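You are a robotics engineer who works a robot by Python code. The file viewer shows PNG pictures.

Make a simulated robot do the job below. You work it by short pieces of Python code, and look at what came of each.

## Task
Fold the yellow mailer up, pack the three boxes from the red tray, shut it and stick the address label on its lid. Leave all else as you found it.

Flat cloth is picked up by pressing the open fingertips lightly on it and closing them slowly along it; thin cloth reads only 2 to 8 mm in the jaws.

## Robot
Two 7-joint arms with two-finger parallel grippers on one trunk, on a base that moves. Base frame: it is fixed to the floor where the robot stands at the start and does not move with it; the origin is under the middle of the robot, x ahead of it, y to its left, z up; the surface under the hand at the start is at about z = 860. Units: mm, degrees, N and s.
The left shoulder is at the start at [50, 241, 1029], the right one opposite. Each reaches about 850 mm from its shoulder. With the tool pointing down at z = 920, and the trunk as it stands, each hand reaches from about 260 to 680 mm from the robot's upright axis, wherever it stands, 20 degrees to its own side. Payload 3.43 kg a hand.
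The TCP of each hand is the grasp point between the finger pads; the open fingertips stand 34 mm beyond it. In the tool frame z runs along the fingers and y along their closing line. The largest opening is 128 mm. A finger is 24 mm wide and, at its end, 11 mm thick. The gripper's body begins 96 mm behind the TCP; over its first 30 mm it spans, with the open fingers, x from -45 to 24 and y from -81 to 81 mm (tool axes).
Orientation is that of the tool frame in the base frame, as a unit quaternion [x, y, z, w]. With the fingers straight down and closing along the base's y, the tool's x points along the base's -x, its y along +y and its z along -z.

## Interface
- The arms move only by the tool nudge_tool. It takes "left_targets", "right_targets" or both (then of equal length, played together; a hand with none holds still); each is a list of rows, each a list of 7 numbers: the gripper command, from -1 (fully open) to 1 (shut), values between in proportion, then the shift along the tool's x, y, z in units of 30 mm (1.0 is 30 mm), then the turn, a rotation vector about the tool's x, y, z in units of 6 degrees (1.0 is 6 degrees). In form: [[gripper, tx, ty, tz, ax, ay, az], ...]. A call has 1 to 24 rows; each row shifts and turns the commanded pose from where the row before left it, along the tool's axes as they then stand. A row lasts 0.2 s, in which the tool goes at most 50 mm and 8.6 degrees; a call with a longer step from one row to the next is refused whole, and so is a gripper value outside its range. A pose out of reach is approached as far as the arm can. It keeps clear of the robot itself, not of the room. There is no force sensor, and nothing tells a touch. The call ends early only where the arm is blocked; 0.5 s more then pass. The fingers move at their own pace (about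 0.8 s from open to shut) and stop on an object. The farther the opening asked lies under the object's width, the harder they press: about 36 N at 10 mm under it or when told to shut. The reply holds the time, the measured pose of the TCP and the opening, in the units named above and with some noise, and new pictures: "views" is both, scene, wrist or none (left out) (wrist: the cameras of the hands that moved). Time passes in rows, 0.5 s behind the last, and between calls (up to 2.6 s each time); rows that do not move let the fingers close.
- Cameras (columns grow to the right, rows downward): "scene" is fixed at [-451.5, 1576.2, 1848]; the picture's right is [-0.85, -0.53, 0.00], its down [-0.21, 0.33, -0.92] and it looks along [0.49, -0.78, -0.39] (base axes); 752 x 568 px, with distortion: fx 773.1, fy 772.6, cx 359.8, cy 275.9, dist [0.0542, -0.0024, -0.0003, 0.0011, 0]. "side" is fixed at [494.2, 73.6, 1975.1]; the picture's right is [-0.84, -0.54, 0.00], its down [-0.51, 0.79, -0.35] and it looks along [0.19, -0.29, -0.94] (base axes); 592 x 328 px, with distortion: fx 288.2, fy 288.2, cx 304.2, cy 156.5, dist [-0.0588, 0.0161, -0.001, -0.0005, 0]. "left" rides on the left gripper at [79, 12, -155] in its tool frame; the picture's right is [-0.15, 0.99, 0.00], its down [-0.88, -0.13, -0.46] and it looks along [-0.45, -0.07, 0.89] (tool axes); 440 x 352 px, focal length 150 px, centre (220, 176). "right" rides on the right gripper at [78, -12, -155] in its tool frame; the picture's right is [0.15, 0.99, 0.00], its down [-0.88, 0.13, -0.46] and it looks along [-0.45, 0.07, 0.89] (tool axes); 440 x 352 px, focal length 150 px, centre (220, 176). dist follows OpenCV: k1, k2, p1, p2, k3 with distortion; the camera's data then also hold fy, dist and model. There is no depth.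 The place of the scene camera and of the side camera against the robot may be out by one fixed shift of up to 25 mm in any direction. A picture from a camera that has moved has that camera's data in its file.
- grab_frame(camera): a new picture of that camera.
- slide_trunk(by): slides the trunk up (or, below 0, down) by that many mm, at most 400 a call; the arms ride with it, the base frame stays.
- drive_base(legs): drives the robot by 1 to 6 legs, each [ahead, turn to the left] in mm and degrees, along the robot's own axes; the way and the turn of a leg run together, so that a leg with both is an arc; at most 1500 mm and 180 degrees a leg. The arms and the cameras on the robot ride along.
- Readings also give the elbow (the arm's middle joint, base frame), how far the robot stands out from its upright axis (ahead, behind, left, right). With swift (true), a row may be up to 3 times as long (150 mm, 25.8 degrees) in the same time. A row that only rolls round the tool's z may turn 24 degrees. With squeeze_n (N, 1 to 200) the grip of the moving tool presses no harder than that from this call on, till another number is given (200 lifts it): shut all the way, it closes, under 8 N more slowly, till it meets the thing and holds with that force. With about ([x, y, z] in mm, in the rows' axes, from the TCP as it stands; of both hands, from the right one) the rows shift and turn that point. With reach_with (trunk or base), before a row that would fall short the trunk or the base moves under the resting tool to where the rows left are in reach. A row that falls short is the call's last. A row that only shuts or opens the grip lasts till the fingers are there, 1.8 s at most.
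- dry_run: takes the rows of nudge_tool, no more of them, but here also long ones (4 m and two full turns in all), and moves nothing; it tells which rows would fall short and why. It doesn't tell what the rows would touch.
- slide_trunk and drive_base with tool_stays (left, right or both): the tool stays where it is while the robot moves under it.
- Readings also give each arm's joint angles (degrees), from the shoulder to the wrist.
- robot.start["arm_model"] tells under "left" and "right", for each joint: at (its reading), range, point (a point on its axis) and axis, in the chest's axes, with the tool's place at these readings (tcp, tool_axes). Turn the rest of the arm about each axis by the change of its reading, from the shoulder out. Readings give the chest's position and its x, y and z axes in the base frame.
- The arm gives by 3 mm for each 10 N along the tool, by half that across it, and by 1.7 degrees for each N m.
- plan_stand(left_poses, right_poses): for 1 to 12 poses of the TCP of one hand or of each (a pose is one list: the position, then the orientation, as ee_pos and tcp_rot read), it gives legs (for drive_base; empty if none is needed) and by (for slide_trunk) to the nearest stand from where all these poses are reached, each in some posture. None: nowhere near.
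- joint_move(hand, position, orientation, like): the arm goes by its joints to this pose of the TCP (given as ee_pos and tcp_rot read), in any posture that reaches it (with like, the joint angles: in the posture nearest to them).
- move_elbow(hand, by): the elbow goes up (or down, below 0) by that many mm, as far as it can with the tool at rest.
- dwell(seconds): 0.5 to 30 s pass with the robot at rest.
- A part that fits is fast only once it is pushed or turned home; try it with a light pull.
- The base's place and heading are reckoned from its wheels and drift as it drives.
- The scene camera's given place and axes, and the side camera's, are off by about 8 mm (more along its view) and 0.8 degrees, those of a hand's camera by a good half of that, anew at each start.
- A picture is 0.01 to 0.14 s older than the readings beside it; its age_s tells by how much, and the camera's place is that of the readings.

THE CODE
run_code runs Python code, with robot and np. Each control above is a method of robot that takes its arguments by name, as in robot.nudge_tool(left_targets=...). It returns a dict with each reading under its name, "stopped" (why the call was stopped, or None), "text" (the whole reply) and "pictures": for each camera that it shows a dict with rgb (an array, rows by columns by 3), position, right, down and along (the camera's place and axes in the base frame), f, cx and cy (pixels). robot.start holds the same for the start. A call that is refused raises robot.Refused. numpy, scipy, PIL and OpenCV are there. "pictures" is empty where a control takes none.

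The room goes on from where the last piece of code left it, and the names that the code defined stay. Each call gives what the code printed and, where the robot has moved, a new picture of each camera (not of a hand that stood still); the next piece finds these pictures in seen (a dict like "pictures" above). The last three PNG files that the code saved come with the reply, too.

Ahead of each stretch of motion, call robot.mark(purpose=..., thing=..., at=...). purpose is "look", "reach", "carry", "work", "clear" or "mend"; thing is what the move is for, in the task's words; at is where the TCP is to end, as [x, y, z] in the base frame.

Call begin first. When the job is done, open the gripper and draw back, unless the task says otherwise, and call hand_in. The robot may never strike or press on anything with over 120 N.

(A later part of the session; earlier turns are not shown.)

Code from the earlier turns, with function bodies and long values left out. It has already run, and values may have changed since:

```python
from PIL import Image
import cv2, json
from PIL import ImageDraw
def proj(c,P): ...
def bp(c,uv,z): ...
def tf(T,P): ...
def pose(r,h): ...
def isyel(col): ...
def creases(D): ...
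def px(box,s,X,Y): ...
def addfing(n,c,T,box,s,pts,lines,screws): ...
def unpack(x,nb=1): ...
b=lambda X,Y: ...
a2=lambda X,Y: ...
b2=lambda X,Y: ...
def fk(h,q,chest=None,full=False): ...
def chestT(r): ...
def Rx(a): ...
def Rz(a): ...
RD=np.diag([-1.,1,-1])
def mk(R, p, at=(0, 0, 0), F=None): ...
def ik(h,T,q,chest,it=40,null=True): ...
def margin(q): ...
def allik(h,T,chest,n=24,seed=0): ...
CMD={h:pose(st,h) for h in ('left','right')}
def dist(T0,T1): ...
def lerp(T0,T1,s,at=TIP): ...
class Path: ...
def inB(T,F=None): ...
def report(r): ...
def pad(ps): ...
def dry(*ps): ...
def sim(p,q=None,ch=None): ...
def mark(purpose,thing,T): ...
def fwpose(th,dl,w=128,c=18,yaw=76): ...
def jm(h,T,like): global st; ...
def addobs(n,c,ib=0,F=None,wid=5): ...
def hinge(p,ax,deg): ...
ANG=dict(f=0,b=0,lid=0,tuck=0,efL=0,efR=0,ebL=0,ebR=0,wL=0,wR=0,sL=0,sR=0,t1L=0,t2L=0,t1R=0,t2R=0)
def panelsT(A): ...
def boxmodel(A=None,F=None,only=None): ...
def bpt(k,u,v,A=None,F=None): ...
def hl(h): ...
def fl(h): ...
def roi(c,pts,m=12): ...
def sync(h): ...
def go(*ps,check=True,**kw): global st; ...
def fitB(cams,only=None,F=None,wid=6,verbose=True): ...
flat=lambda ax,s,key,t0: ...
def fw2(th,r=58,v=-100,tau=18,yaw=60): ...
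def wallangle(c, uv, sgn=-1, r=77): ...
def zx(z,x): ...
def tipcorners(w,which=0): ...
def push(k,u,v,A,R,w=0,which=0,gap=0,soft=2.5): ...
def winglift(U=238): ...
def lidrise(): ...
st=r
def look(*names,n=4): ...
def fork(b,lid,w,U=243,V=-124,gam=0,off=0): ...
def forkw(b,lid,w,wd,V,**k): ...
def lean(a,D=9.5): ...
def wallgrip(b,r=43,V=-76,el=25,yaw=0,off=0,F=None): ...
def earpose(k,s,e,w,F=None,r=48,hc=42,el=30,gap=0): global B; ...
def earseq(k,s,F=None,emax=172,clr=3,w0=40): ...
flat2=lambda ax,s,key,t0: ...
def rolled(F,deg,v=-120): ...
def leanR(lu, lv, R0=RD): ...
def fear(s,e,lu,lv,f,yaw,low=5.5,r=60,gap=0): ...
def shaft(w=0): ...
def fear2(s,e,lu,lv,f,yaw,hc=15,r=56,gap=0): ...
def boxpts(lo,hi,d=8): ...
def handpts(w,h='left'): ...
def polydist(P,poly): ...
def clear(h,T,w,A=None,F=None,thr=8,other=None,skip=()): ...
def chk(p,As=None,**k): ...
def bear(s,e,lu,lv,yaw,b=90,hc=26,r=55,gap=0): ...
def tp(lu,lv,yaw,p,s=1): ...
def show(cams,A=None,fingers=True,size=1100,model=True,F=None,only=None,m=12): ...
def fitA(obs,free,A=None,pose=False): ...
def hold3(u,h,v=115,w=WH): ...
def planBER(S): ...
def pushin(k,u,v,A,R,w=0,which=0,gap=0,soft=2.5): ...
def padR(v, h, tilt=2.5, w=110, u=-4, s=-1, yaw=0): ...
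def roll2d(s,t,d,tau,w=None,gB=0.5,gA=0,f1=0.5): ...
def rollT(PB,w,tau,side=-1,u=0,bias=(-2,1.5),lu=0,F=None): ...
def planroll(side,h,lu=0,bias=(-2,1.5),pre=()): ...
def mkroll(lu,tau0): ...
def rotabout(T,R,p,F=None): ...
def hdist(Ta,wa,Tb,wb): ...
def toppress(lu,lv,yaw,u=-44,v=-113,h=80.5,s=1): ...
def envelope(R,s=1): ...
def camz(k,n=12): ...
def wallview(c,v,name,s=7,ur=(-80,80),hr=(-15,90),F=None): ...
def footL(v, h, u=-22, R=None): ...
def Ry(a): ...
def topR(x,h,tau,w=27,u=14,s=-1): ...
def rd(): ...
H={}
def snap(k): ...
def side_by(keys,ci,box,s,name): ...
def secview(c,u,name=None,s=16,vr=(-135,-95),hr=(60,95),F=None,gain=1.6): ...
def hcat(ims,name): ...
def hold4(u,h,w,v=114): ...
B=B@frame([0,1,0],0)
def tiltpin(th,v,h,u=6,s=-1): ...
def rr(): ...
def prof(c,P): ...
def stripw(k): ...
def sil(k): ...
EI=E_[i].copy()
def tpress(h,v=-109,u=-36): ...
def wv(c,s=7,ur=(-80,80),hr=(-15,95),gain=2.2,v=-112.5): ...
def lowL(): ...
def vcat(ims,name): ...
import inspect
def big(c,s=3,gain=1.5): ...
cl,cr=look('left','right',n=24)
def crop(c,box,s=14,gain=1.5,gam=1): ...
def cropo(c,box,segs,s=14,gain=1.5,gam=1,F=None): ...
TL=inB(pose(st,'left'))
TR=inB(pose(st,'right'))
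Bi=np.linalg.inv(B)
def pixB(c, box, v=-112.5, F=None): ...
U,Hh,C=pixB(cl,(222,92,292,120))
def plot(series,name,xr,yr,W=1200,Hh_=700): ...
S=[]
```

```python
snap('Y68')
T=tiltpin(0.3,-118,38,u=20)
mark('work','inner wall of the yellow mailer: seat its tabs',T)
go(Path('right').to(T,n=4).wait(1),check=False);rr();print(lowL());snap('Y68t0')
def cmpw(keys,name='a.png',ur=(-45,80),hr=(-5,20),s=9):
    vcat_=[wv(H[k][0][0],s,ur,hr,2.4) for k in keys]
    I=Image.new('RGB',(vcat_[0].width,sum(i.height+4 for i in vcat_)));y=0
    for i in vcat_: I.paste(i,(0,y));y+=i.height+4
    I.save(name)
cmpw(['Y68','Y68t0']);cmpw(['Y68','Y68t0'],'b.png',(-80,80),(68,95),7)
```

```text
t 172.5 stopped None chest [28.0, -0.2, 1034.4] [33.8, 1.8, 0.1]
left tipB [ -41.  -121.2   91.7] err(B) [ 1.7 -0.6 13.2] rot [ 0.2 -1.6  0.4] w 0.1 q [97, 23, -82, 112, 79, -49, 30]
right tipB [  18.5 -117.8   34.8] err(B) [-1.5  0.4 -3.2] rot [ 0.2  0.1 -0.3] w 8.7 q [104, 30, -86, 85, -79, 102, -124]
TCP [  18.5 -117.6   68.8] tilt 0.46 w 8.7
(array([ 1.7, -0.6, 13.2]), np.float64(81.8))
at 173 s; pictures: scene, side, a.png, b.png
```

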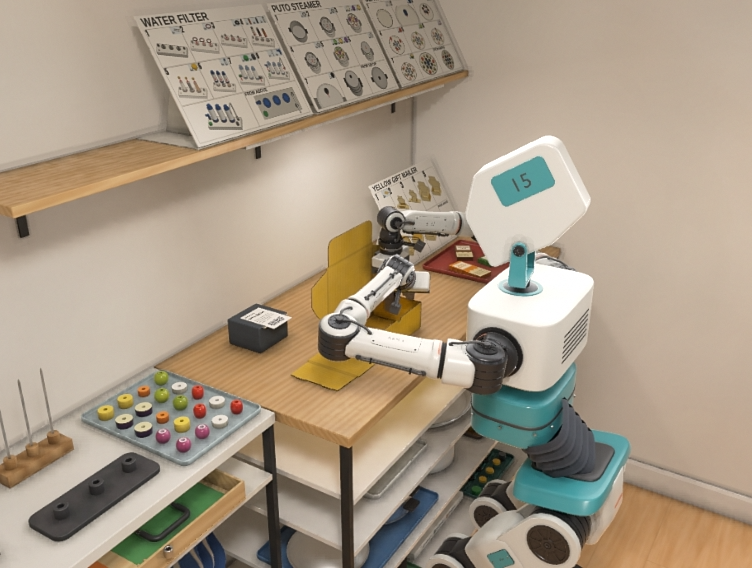

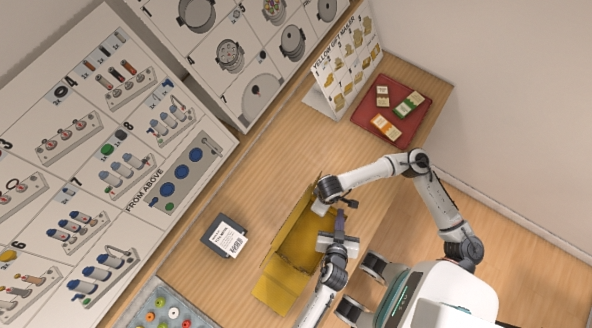

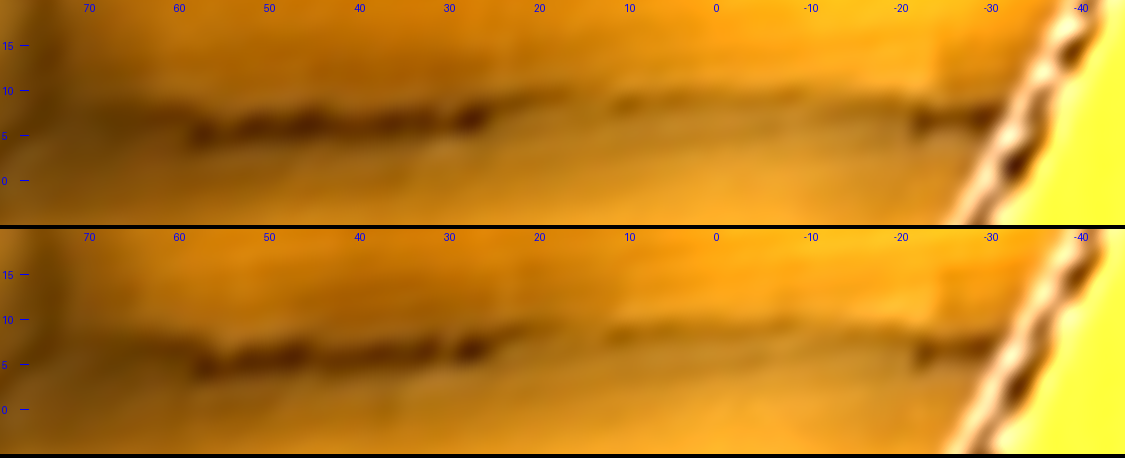

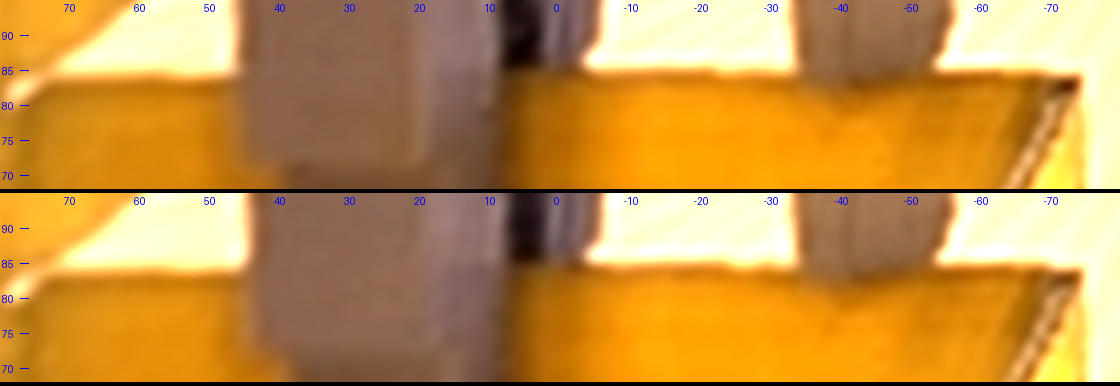

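```python
T=tiltpin(-2.2,-118,38,u=20)
go(Path('right').to(T,n=4).wait(1),check=False);rr();print(lowL());snap('Y68t-2')
cmpw(['Y68','Y68t0','Y68t-2']);cmpw(['Y68','Y68t0','Y68t-2'],'b.png',(-80,80),(68,95),7)
hc=[crop(H[k][0][1],(195,70,275,235),s=5) for k in ['Y68','Y68t0','Y68t-2']]
I=Image.new('RGB',(sum(i.width for i in hc),hc[0].height));x=0
for i in hc: I.paste(i,(x,0));x+=i.width
I.save('c.png')
```

```text
t 173.6 stopped None chest [28.0, -0.4, 1034.4] [33.9, 1.7, 0.1]
left tipB [ -41.9 -122.1   91.6] err(B) [ 0.8 -1.5 13.1] rot [ 0.2 -1.8  0.5] w 0.1 q [97, 23, -82, 112, 78, -49, 30]
right tipB [  20.6 -118.3   34.5] err(B) [ 0.6 -0.9 -3.5] rot [ 1.1  0.  -0.3] w 8.8 q [103, 31, -86, 85, -79, 101, -124]
TCP [  20.6 -118.9   68.5] tilt -1.15 w 8.8
(array([ 0.8, -1.5, 13.1]), np.float64(81.7))
at 174 s; pictures: scene, side, a.png, b.png, c.png
```

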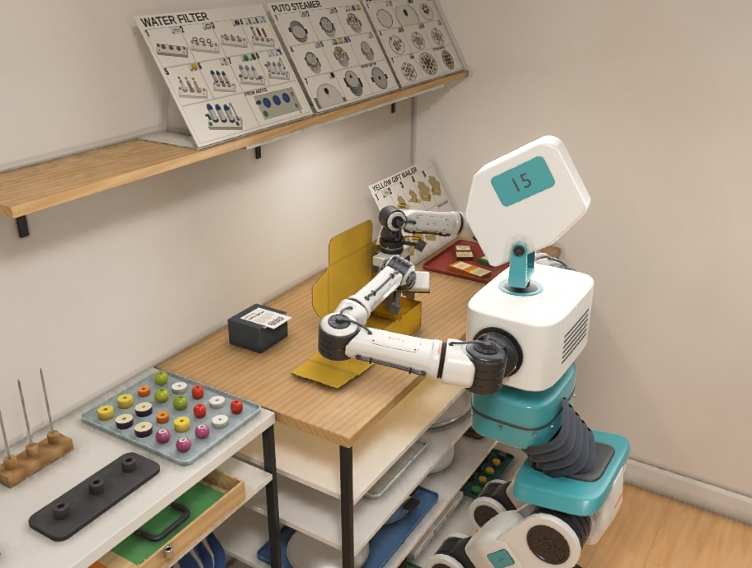

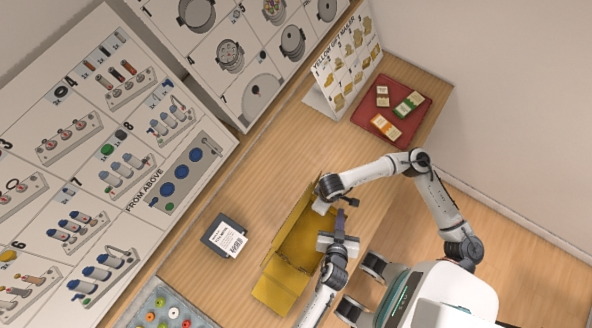

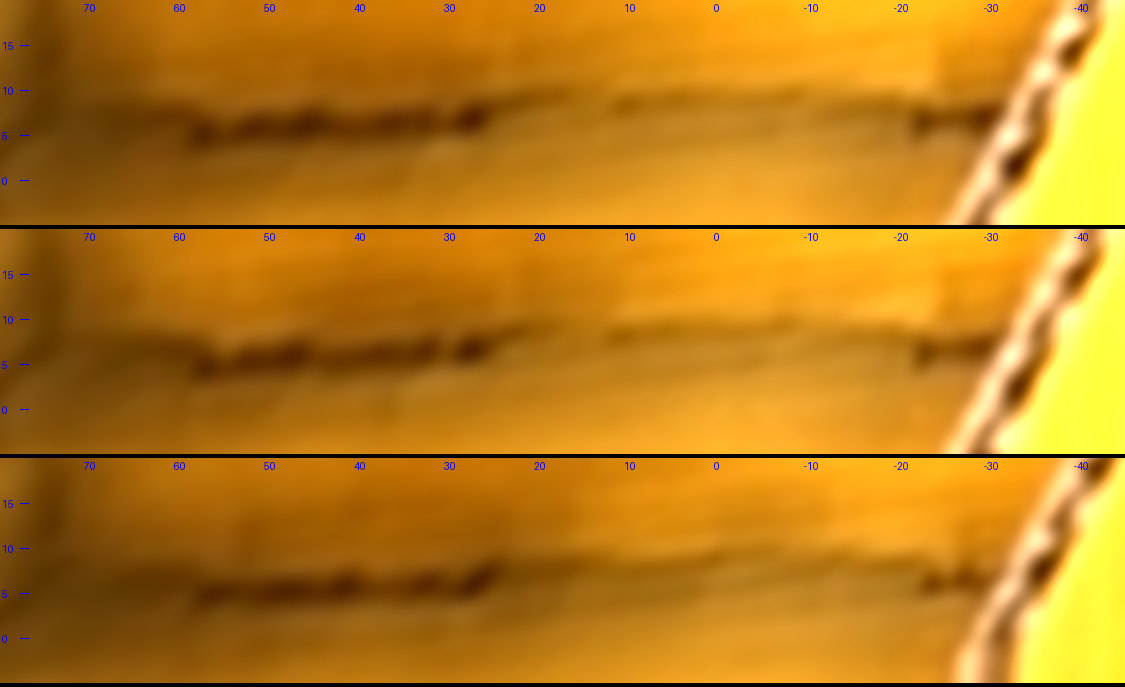

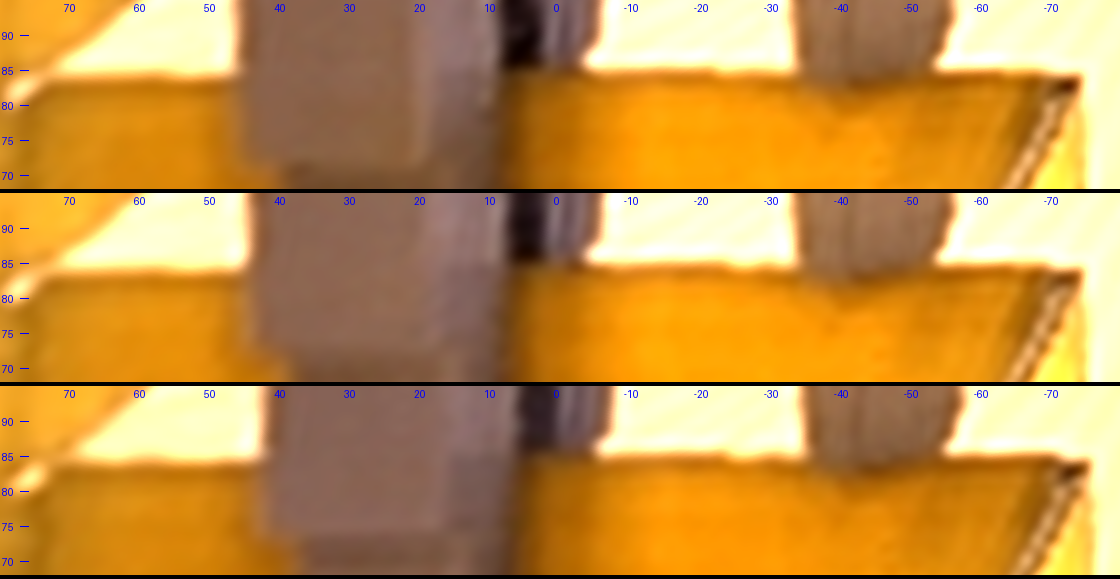

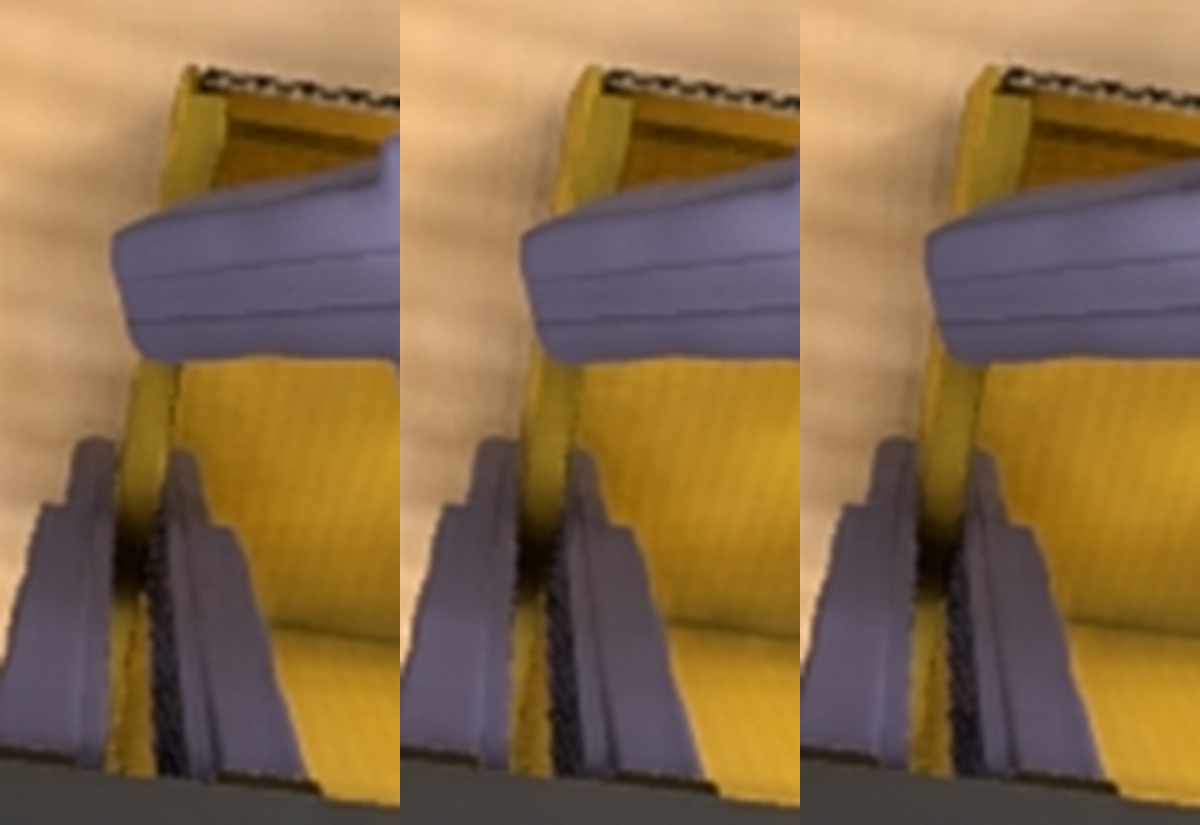

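```python
T=tiltpin(0.3,-119,38,u=20)
p=Path('right').to(T,n=2,w=0).wait(3,w=12.5)
go(p,check=False);rr();print(lowL());snap('Yo1')
T=tiltpin(0.3,-115.8,36,u=20)
go(Path('right').to(T,n=7),check=False);rr();print(lowL());snap('Yo2')
K=['Y68t0','Yo1','Yo2']
cmpw(K);cmpw(K,'b.png',(-80,80),(68,95),7)
def cmpr(K,name='c.png',box=(185,60,285,235),s=4):
    hc=[crop(H[k][0][1],box,s=s) for k in K]
    I=Image.new('RGB',(sum(i.width for i in hc),hc[0].height));x=0
    for i in hc: I.paste(i,(x,0));x+=i.width
    I.save(name)
cmpr(K)
```

```text
t 175.6 stopped None chest [26.8, 0.4, 1033.8] [33.8, 1.8, 0.1]
left tipB [ -42.  -120.6   90. ] err(B) [ 0.6 -0.1 11.6] rot [-0.  -1.5  0.3] w 0.1 q [97, 23, -82, 112, 79, -49, 30]
right tipB [  19.2 -117.6   36.7] err(B) [-0.8  1.9 -1.3] rot [0.4 0.1 0.1] w 12.5 q [104, 30, -86, 84, -79, 102, -124]
TCP [  19.2 -117.1   70.7] tilt 0.69 w 12.5
(array([ 0.6, -0.1, 11.6]), np.float64(80.1))
t 177.1 stopped None chest [26.7, 0.2, 1033.9] [33.8, 1.7, 0.1]
left tipB [ -42.1 -120.7   90. ] err(B) [ 0.6 -0.2 11.6] rot [ 0.1 -1.4  0.3] w 0.1 q [97, 23, -82, 112, 79, -49, 30]
right tipB [  18.3 -116.2   34. ] err(B) [-1.7  0.  -2. ] rot [ 0.4 -0.   0.1] w 12.6 q [104, 30, -86, 85, -79, 102, -123]
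TCP [  18.3 -115.8   68. ] tilt 0.69 w 12.6
(array([ 0.6, -0.2, 11.6]), np.float64(80.1))
at 177 s; pictures: scene, right, side, a.png, b.png, c.png
```

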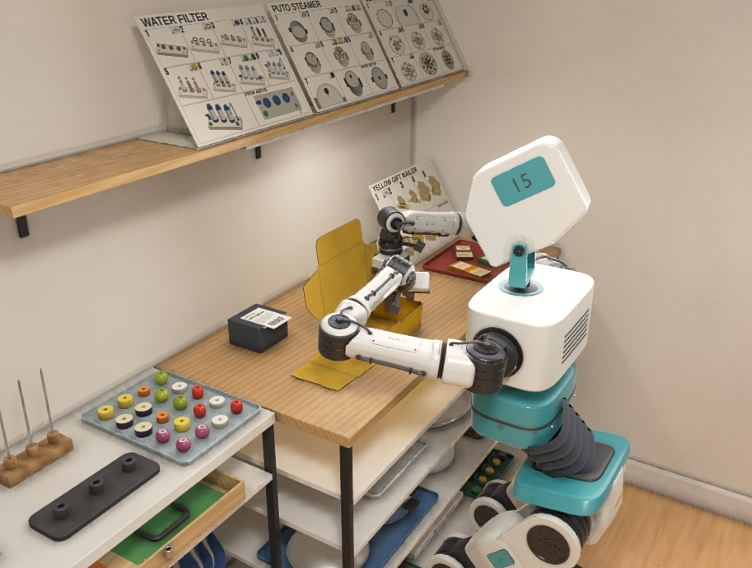

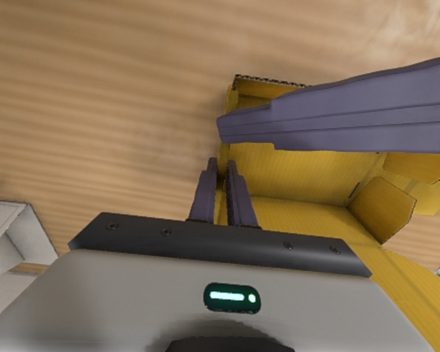

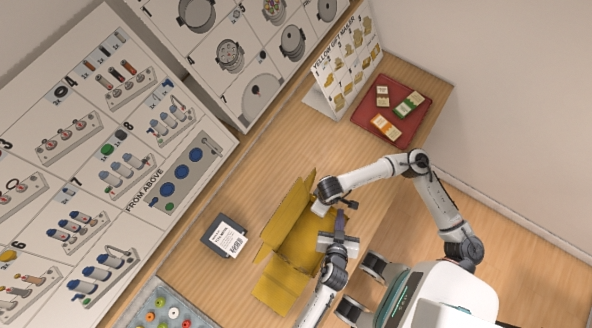

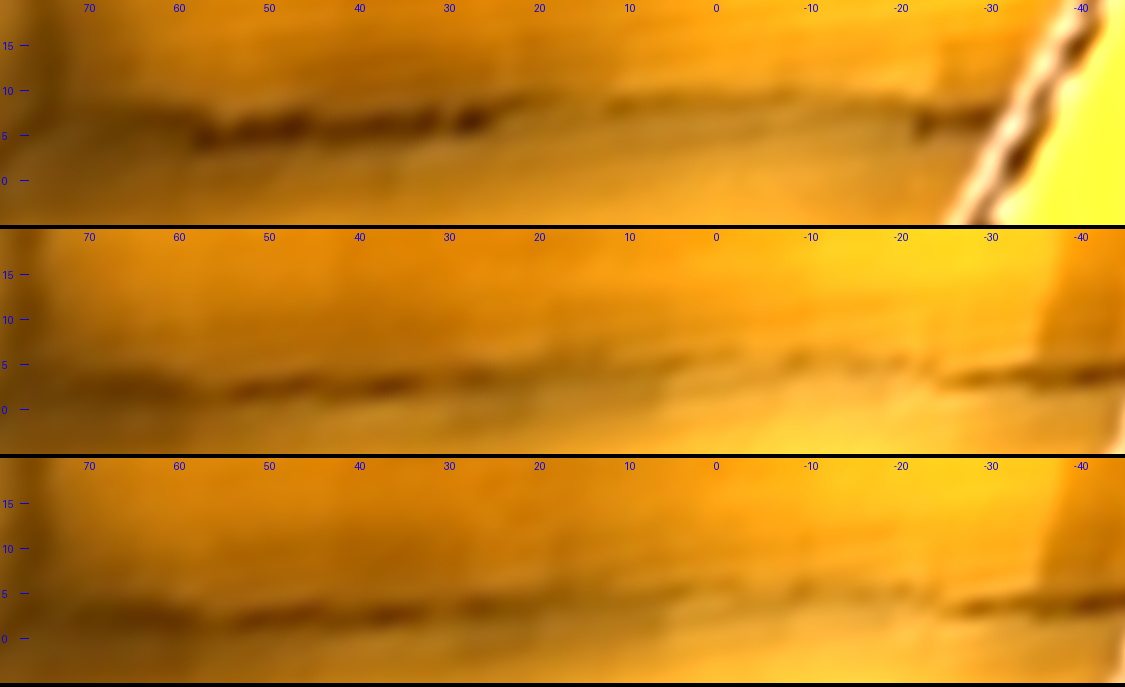

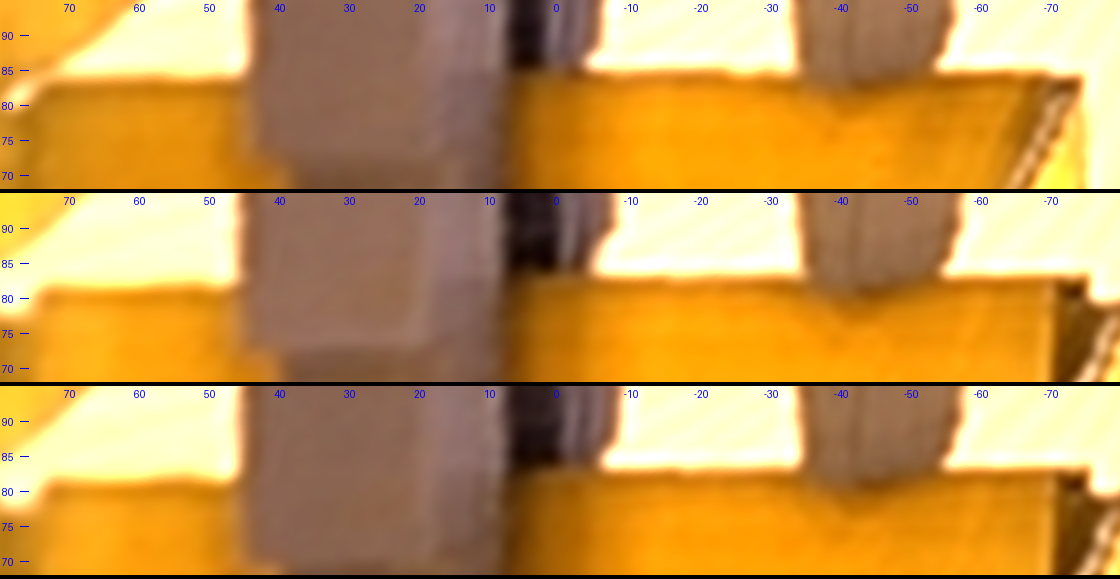

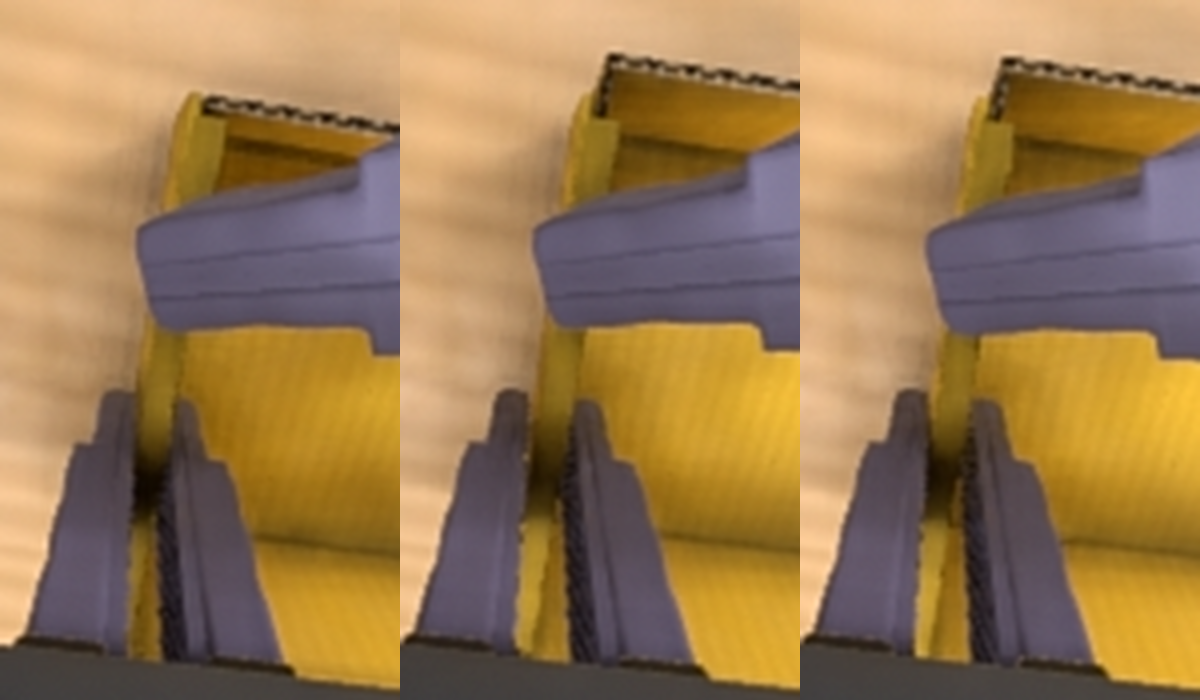

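```python
T=tiltpin(0,-116.5,36,u=20);TLh=tpress(89)
mark('clear','inner wall of the yellow mailer',TLh)
pr=Path('right').to(T,n=2,w=24).wait(4)
pl=Path('left').wait(1).to(TLh,n=5)
go(pl,pr,check=False);rr();print(lowL());snap('Yo3')
K=['Yo1','Yo2','Yo3']
cmpw(K);wv(H['Yo3'][0][0]).save('b.png');cmpr(K)
```

```text
t 179.3 stopped None chest [28.6, -0.8, 1032.9] [33.8, 1.8, 0.1]
left tipB [ -42.3 -120.8   97.7] err(B) [ 0.7 -0.8 -0.9] rot [0.2 0.2 0.1] w 0.1 q [98, 22, -81, 110, 82, -52, 29]
right tipB [  17.9 -114.    33.6] err(B) [-1.9  2.6 -2.4] rot [0.2 0.3 0.1] w 23.8 q [104, 30, -86, 85, -79, 102, -123]
TCP [  18.1 -113.9   67.6] tilt 0.23 w 23.8
(array([ 0.7, -0.8, -0.9]), np.float64(88.0))
at 179 s; pictures: scene, right, left, side, a.png, b.png, c.png
```

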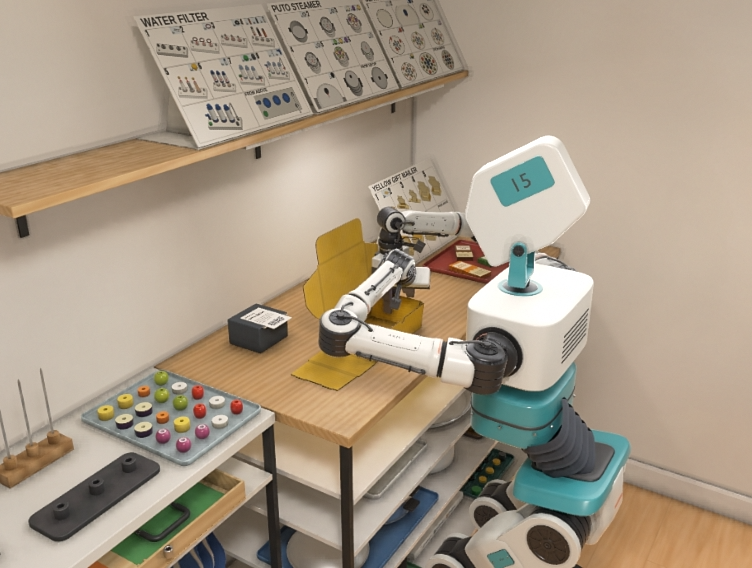

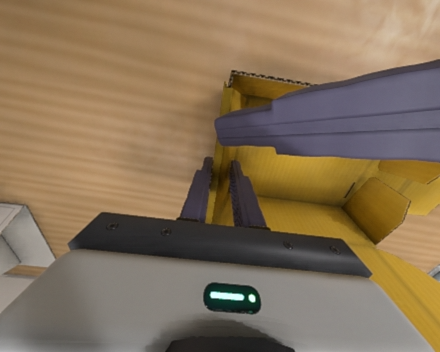

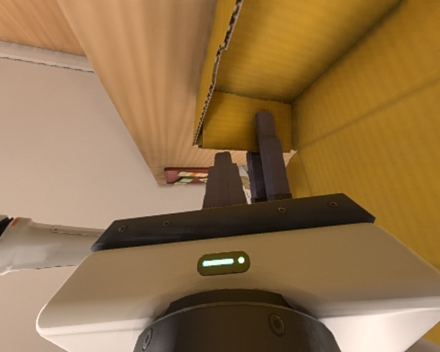

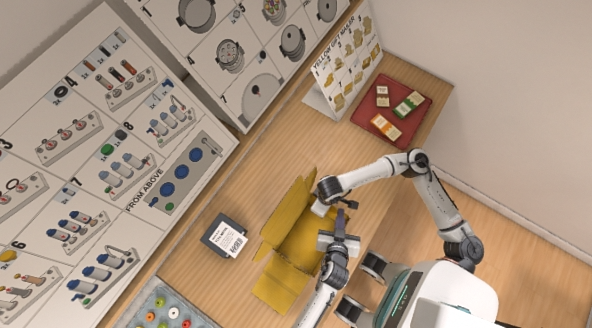

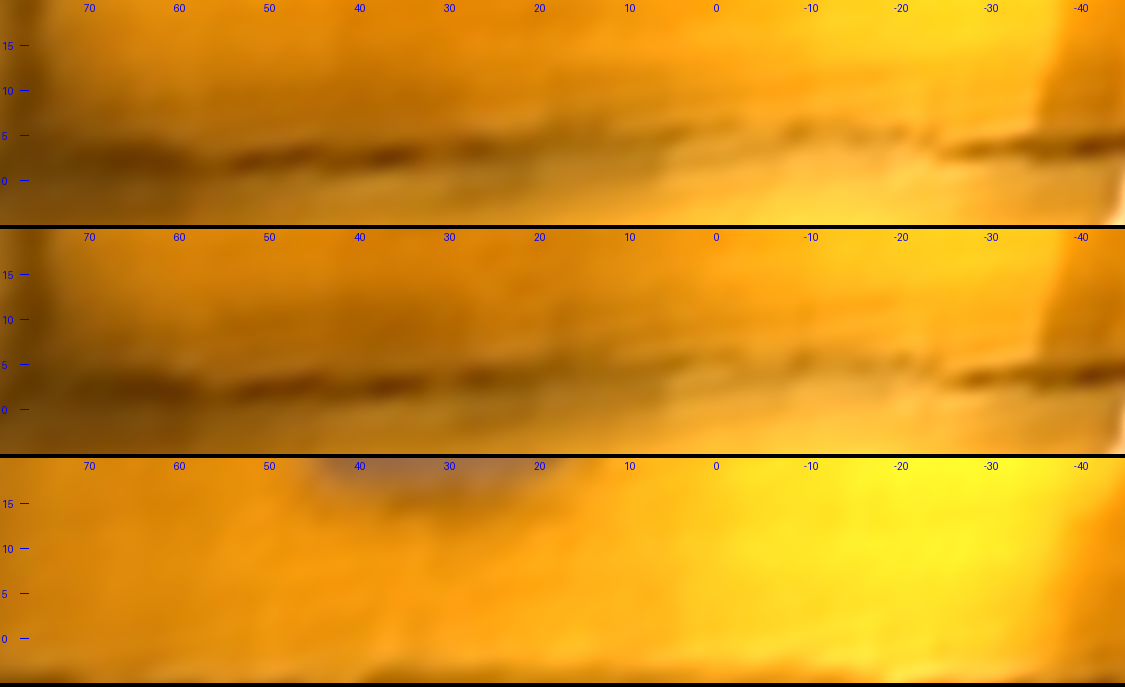

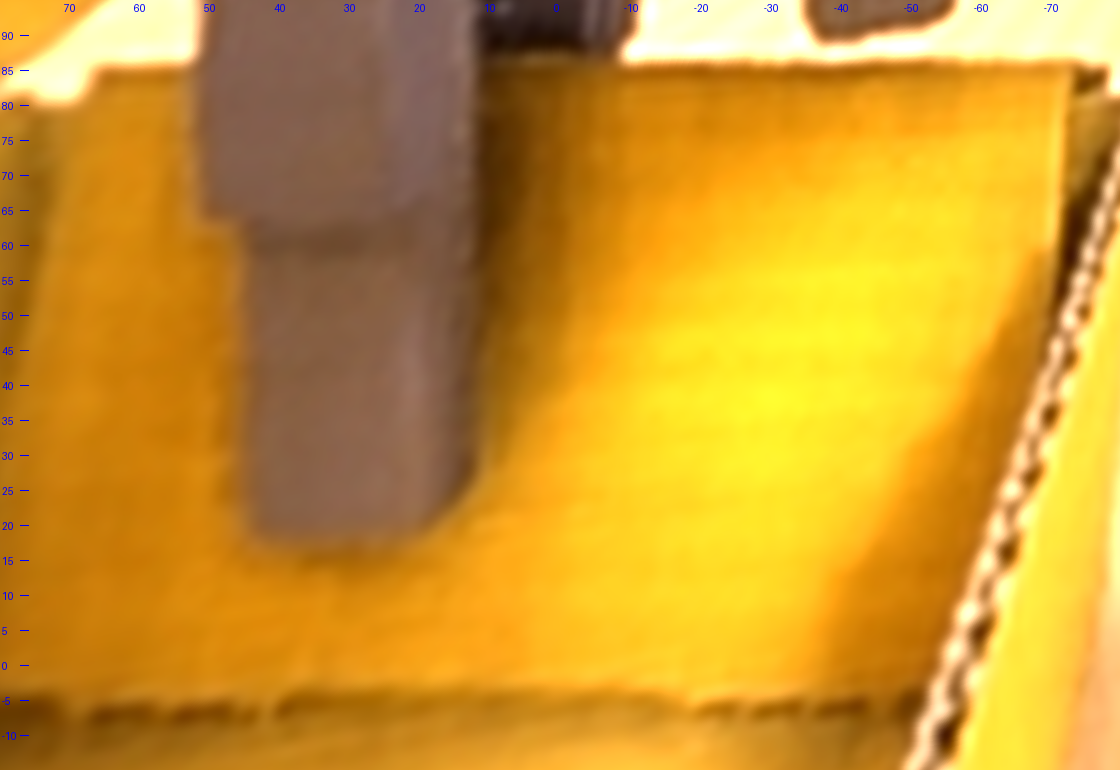

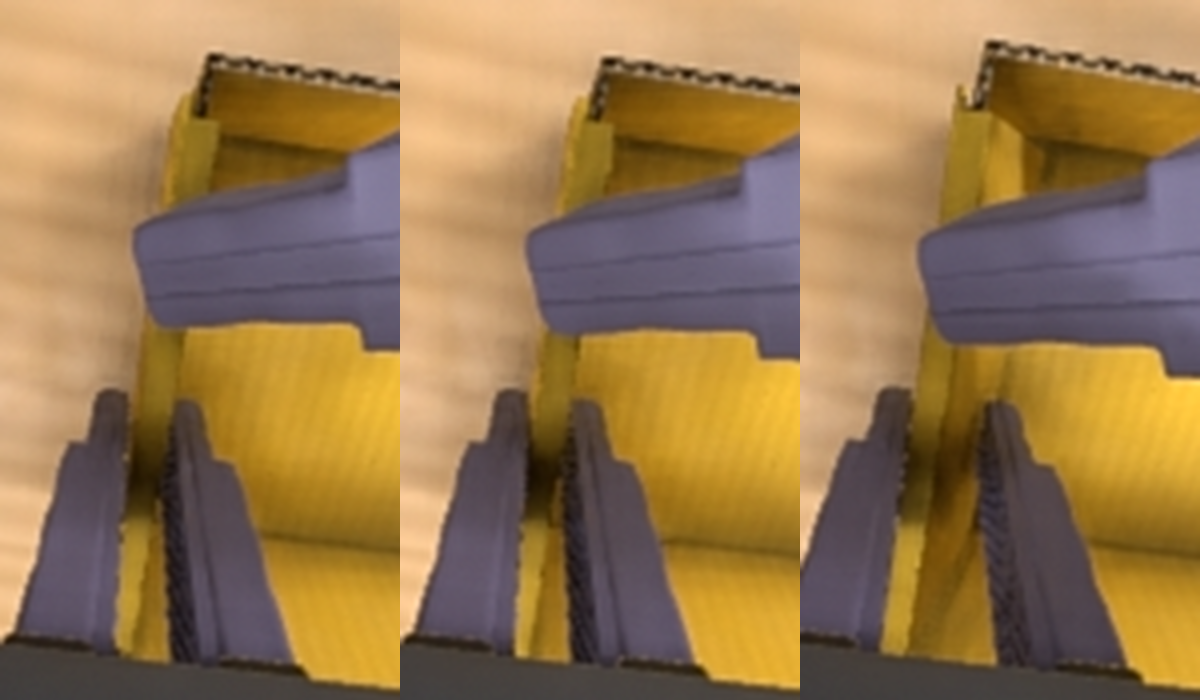

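```python
def fv(c,s=8,ur=(-100,90),vr=(-125,-80),gain=2.4,h=2.7):
    U,V=np.meshgrid(np.arange(ur[1],ur[0],-1/s),np.arange(vr[0],vr[1],1/s))
    uv=np.nan_to_num(proj(c,tf(B,np.stack([U,V,np.full_like(U,h)],-1)))).astype(np.float32)
    im=cv2.remap(c['rgb'].astype(np.float32),uv[...,0],uv[...,1],cv2.INTER_LANCZOS4);im=np.clip(im*gain,0,255).astype(np.uint8)
    I=Image.fromarray(im);d=ImageDraw.Draw(I)
    for v in range(vr[0]//5*5+5,vr[1],5): d.text((2,(v-vr[0])*s-5),str(v),fill=(0,0,255));d.line([30,(v-vr[0])*s,38,(v-vr[0])*s],fill=(0,0,255))
    for u in range(ur[0]+10,ur[1],10): d.text(((ur[1]-u)*s-6,2),str(u),fill=(0,0,255))
    return I
def stack(Is,name):
    I=Image.new('RGB',(Is[0].width,sum(i.height+4 for i in Is)));y=0
    for i in Is: I.paste(i,(0,y));y+=i.height+4
    I.save(name)
stack([fv(H[k][0][0],7,(-100,90),(-130,-85),2.0) for k in ['Y68t0','Yo1','Yo3']],'a.png')
# shift of table texture between the pictures
def shift(c1,c2,ur,vr,h=0):
    a=np.array(fv(c1,3,ur,vr,1,h),float)[20:,45:].mean(2);b=np.array(fv(c2,3,ur,vr,1,h),float)[20:,45:].mean(2)
    a=a-cv2.GaussianBlur(a,(0,0),12);b=b-cv2.GaussianBlur(b,(0,0),12)
    W=np.eye(2,3,dtype=np.float32)
    try: cc,W=cv2.findTransformECC(a.astype(np.float32),b.astype(np.float32),W,cv2.MOTION_TRANSLATION)
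    except Exception as e: return None
    return round(cc,2),-W[0,2]/3,W[1,2]/3
for k in ['Y68','Y68t-2','Yo1','Yo2']:
    print(k,shift(H['Y68t0'][0][0],H[k][0][0],(-20,70),(-105,-30),2.7),shift(H['Y68t0'][0][0],H[k][0][0],(-170,-90),(-200,0),0))
    c=H[k][0][0];print(tf(Bi,c['position']),c['along'])
# tray position in picture as far landmark
for k in ['Y68','Y68t0','Y68t-2','Yo1','Yo2','Yo3']:
    c=H[k][0][0];im=c['rgb'].astype(float)[160:190,158:190];r=np.clip(im[...,0]-1.6*im[...,1],0,None)
    ys,xs=np.mgrid[160:190,158:190];p_=np.array([(xs*r).sum(),(ys*r).sum()])/r.sum()
    print(k,p_,bp(c,p_,872) if True else '')
```

```text
Y68 (0.95, np.float32(0.30407786), np.float32(-0.117039114)) (1.0, np.float32(0.1885575), np.float32(-0.015441851))
[-109.59   65.88  151.71] [ 0.31 -0.93 -0.18]
Y68t-2 (0.85, np.float32(-0.34816888), np.float32(-0.5385609)) (1.0, np.float32(-0.5854005), np.float32(-0.7956993))
[-110.44   65.17  150.85] [ 0.3  -0.94 -0.18]
Yo1 (0.78, np.float32(-2.08402), np.float32(1.3897982)) (1.0, np.float32(-0.55476284), np.float32(1.5248137))
[-111.3    66.14  150.13] [ 0.31 -0.93 -0.18]
Yo2 (0.8, np.float32(-2.2961512), np.float32(1.2887197)) (1.0, np.float32(-0.8251052), np.float32(1.521875))
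[-110.78   66.19  150.28] [ 0.31 -0.93 -0.18]
Y68 [174.93 170.78] [ 409.85 -552.24  872.  ]
Y68t0 [175.27 170.97] [ 410.69 -557.72  872.  ]
Y68t-2 [175.46 170.58] [ 410.45 -554.03  872.  ]
Yo1 [175.23 170.66] [ 410.81 -540.02  872.  ]
Yo2 [175.74 170.72] [ 411.37 -541.16  872.  ]
Yo3 [175.46 171.72] [ 409.44 -549.26  872.  ]
at 179 s; pictures: a.png
```

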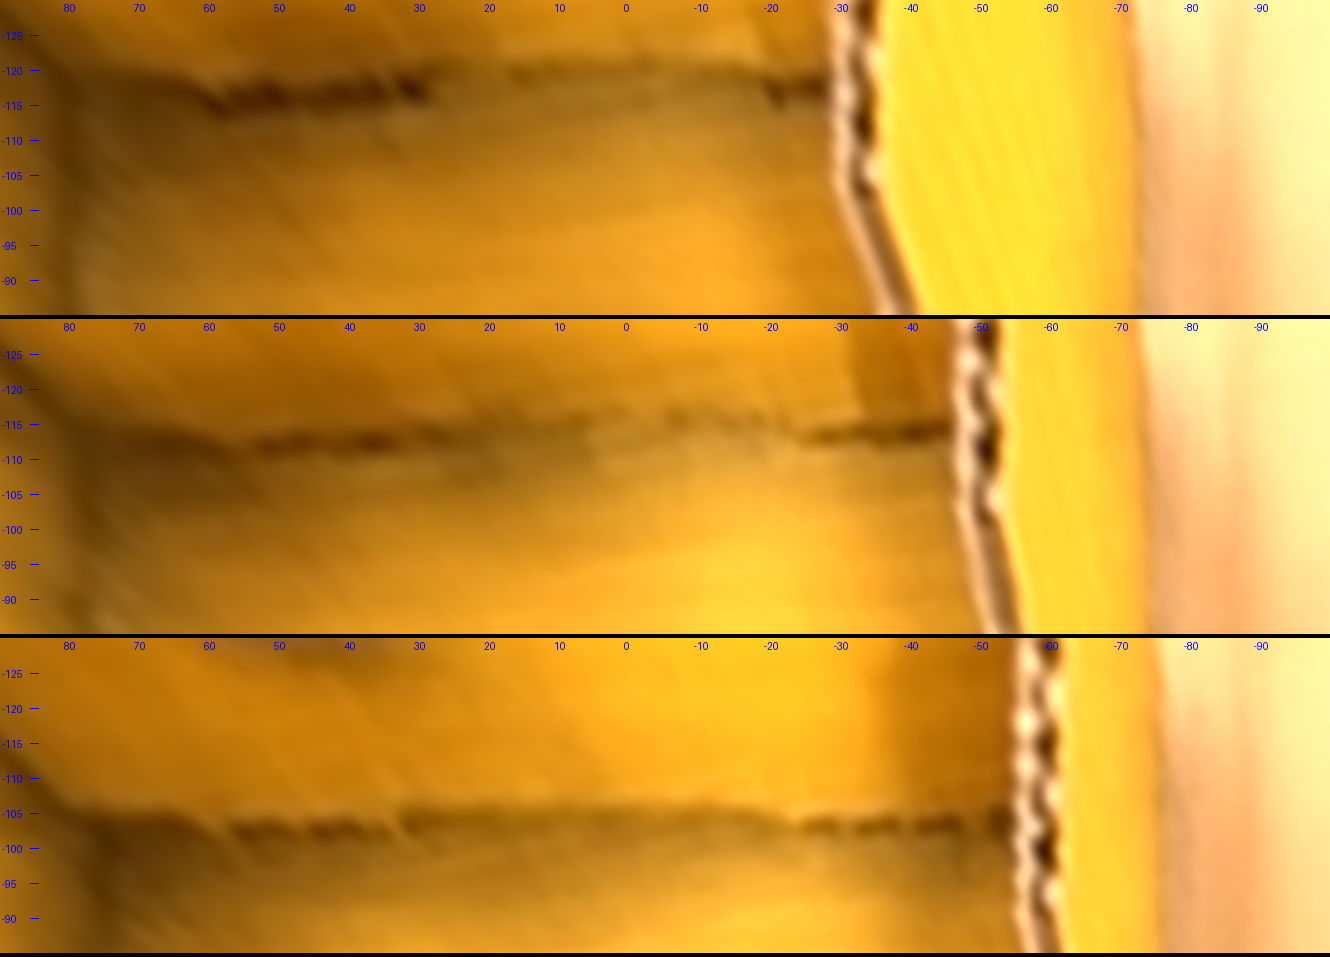

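```python
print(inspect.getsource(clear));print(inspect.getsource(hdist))
ANG.update(f=83.5,b=83.5)
def footR(vin,h,w,th=2.5,u=20,s=-1):
    # inner fingertip's pad edge at (u, s*vin, h)
    return mk(Rx(s*th)@RD,(u,s*vin,h),(0,-s*w/2,34))
for h in (34,24,18,12):
    for w in (12,20):
        T=footR(113.5,h,w)
        print(h,w,np.round(inB(T)[:3,3],1),hdist('right',T,w,'left',tpress(80),0) if True else '')
```

```text
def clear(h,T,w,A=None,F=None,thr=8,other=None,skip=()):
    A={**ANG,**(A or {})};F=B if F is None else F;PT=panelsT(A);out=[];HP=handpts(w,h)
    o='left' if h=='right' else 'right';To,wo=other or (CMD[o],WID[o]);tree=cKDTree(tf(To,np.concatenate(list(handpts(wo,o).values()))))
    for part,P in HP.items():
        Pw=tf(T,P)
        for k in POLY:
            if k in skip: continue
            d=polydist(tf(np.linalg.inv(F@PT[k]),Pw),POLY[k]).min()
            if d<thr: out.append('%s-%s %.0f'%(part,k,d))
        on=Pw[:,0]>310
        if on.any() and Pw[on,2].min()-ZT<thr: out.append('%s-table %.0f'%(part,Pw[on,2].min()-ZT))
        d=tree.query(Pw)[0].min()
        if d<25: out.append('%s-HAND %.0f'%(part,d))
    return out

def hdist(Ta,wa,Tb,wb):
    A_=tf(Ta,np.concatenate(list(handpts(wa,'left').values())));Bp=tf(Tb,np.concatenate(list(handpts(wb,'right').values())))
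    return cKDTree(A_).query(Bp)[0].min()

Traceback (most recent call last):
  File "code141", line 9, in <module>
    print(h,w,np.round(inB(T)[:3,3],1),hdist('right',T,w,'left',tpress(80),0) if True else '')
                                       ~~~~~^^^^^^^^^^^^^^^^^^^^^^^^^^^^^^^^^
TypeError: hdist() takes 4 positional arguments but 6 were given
at 179 s; pictures: none, as the robot has not moved
```

```python
for h in (34,24,18,12):
    for w in (12,20):
        T=footR(113.5,h,w)
        print(h,w,np.round(inB(T)[:3,3],1),round(hdist(tpress(79),0,T,w),1),round(hdist(tpress(89),0,T,w),1),clear('right',T,w,other=(tpress(79),0),skip=('sR','t1R','t2R','efR','ebR')))
```

```text
34 12 [  20.  -118.    68.2] 31.8 31.4 []
34 20 [  20.  -122.    68.4] 34.8 34.6 []
24 12 [  20.  -118.    58.2] 31.4 31.1 []
24 20 [  20.  -122.    58.4] 34.6 34.6 []
18 12 [  20.  -118.    52.2] 31.2 30.8 []
18 20 [  20.  -122.    52.4] 34.7 33.6 []
12 12 [  20.  -118.    46.2] 31.2 30.7 []
12 20 [  20.  -122.    46.4] 34.7 31.5 []
at 179 s; pictures: none, as the robot has not moved
```

```python
T1=tiltpin(0.5,-117.3,24,u=20)
mark('work','inner wall of the yellow mailer: seat its tabs',footR(116.5,13,17))
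pr=Path('right').to(lerp(CMD['right'],T1,0.3),n=1,w=14).to(T1,n=2,w=8).wait(3,w=0)
go(pr,check=False,squeeze_n=22);rr()
pl=Path('left').to(tpress(78),n=3)
go(pl,check=False);rr();print(lowL());snap('Z1')
pr=Path('right').to(footR(116.3,22,17),n=2,w=17).wait(1)
go(pr,check=False);rr();rd();print(lowL());snap('Z2')
K=['Yo1','Z1','Z2']
cmpw(K);cmpw(K,'b.png',(-80,80),(68,95),7);cmpr(K)
```

```text
t 181.0 stopped None chest [28.2, -0.7, 1032.9] [33.8, 1.8, 0.1]
left tipB [ -42.8 -120.1   99.2] err(B) [ 0.2 -0.1  0.6] rot [0.2 0.2 0.1] w 0.1 q [98, 22, -81, 110, 82, -52, 29]
right tipB [  19.1 -116.7   24.7] err(B) [-0.9  0.8  0.7] rot [-0.3  0.1  0.2] w 8.4 q [103, 30, -86, 86, -80, 101, -123]
TCP [  19.1 -116.5   58.7] tilt 0.23 w 8.4
t 181.9 stopped None chest [27.6, -0.3, 1034.0] [33.8, 1.8, 0.1]
left tipB [ -43.1 -120.5   93.9] err(B) [-0.4 -0.3  5.9] rot [-0.  -0.7  0.2] w 0.1 q [97, 23, -81, 111, 80, -51, 30]
right tipB [  19.1 -116.7   24.7] err(B) [-0.9  0.8  0.7] rot [-0.3  0.1  0.2] w 8.4 q [102, 30, -86, 86, -80, 101, -123]
TCP [  19.1 -116.5   58.7] tilt 0.23 w 8.4
(array([-0.4, -0.3,  5.9]), np.float64(84.1))
t 182.7 stopped None chest [27.8, -0.3, 1033.7] [33.8, 1.8, 0.1]
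left tipB [ -42.  -119.8   91. ] err(B) [0.9 0.4 3.1] rot [ 0.2 -0.3  0.1] w 0.1 q [97, 23, -81, 111, 80, -51, 29]
right tipB [  18.  -123.2   21. ] err(B) [-2.   1.6 -1.4] rot [-0.1  0.1  0.1] w 17.6 q [103, 30, -88, 86, -81, 102, -123]
TCP [  18.  -121.8   54.9] tilt 2.41 w 17.6
R: B [  18.  -132.    21.3] A [  18.  -114.4   20.6]
L: lead -130.8 low 81.2
(array([0.9, 0.4, 3.1]), np.float64(81.2))
at 183 s; pictures: scene, right, left, side, a.png, b.png, c.png
```

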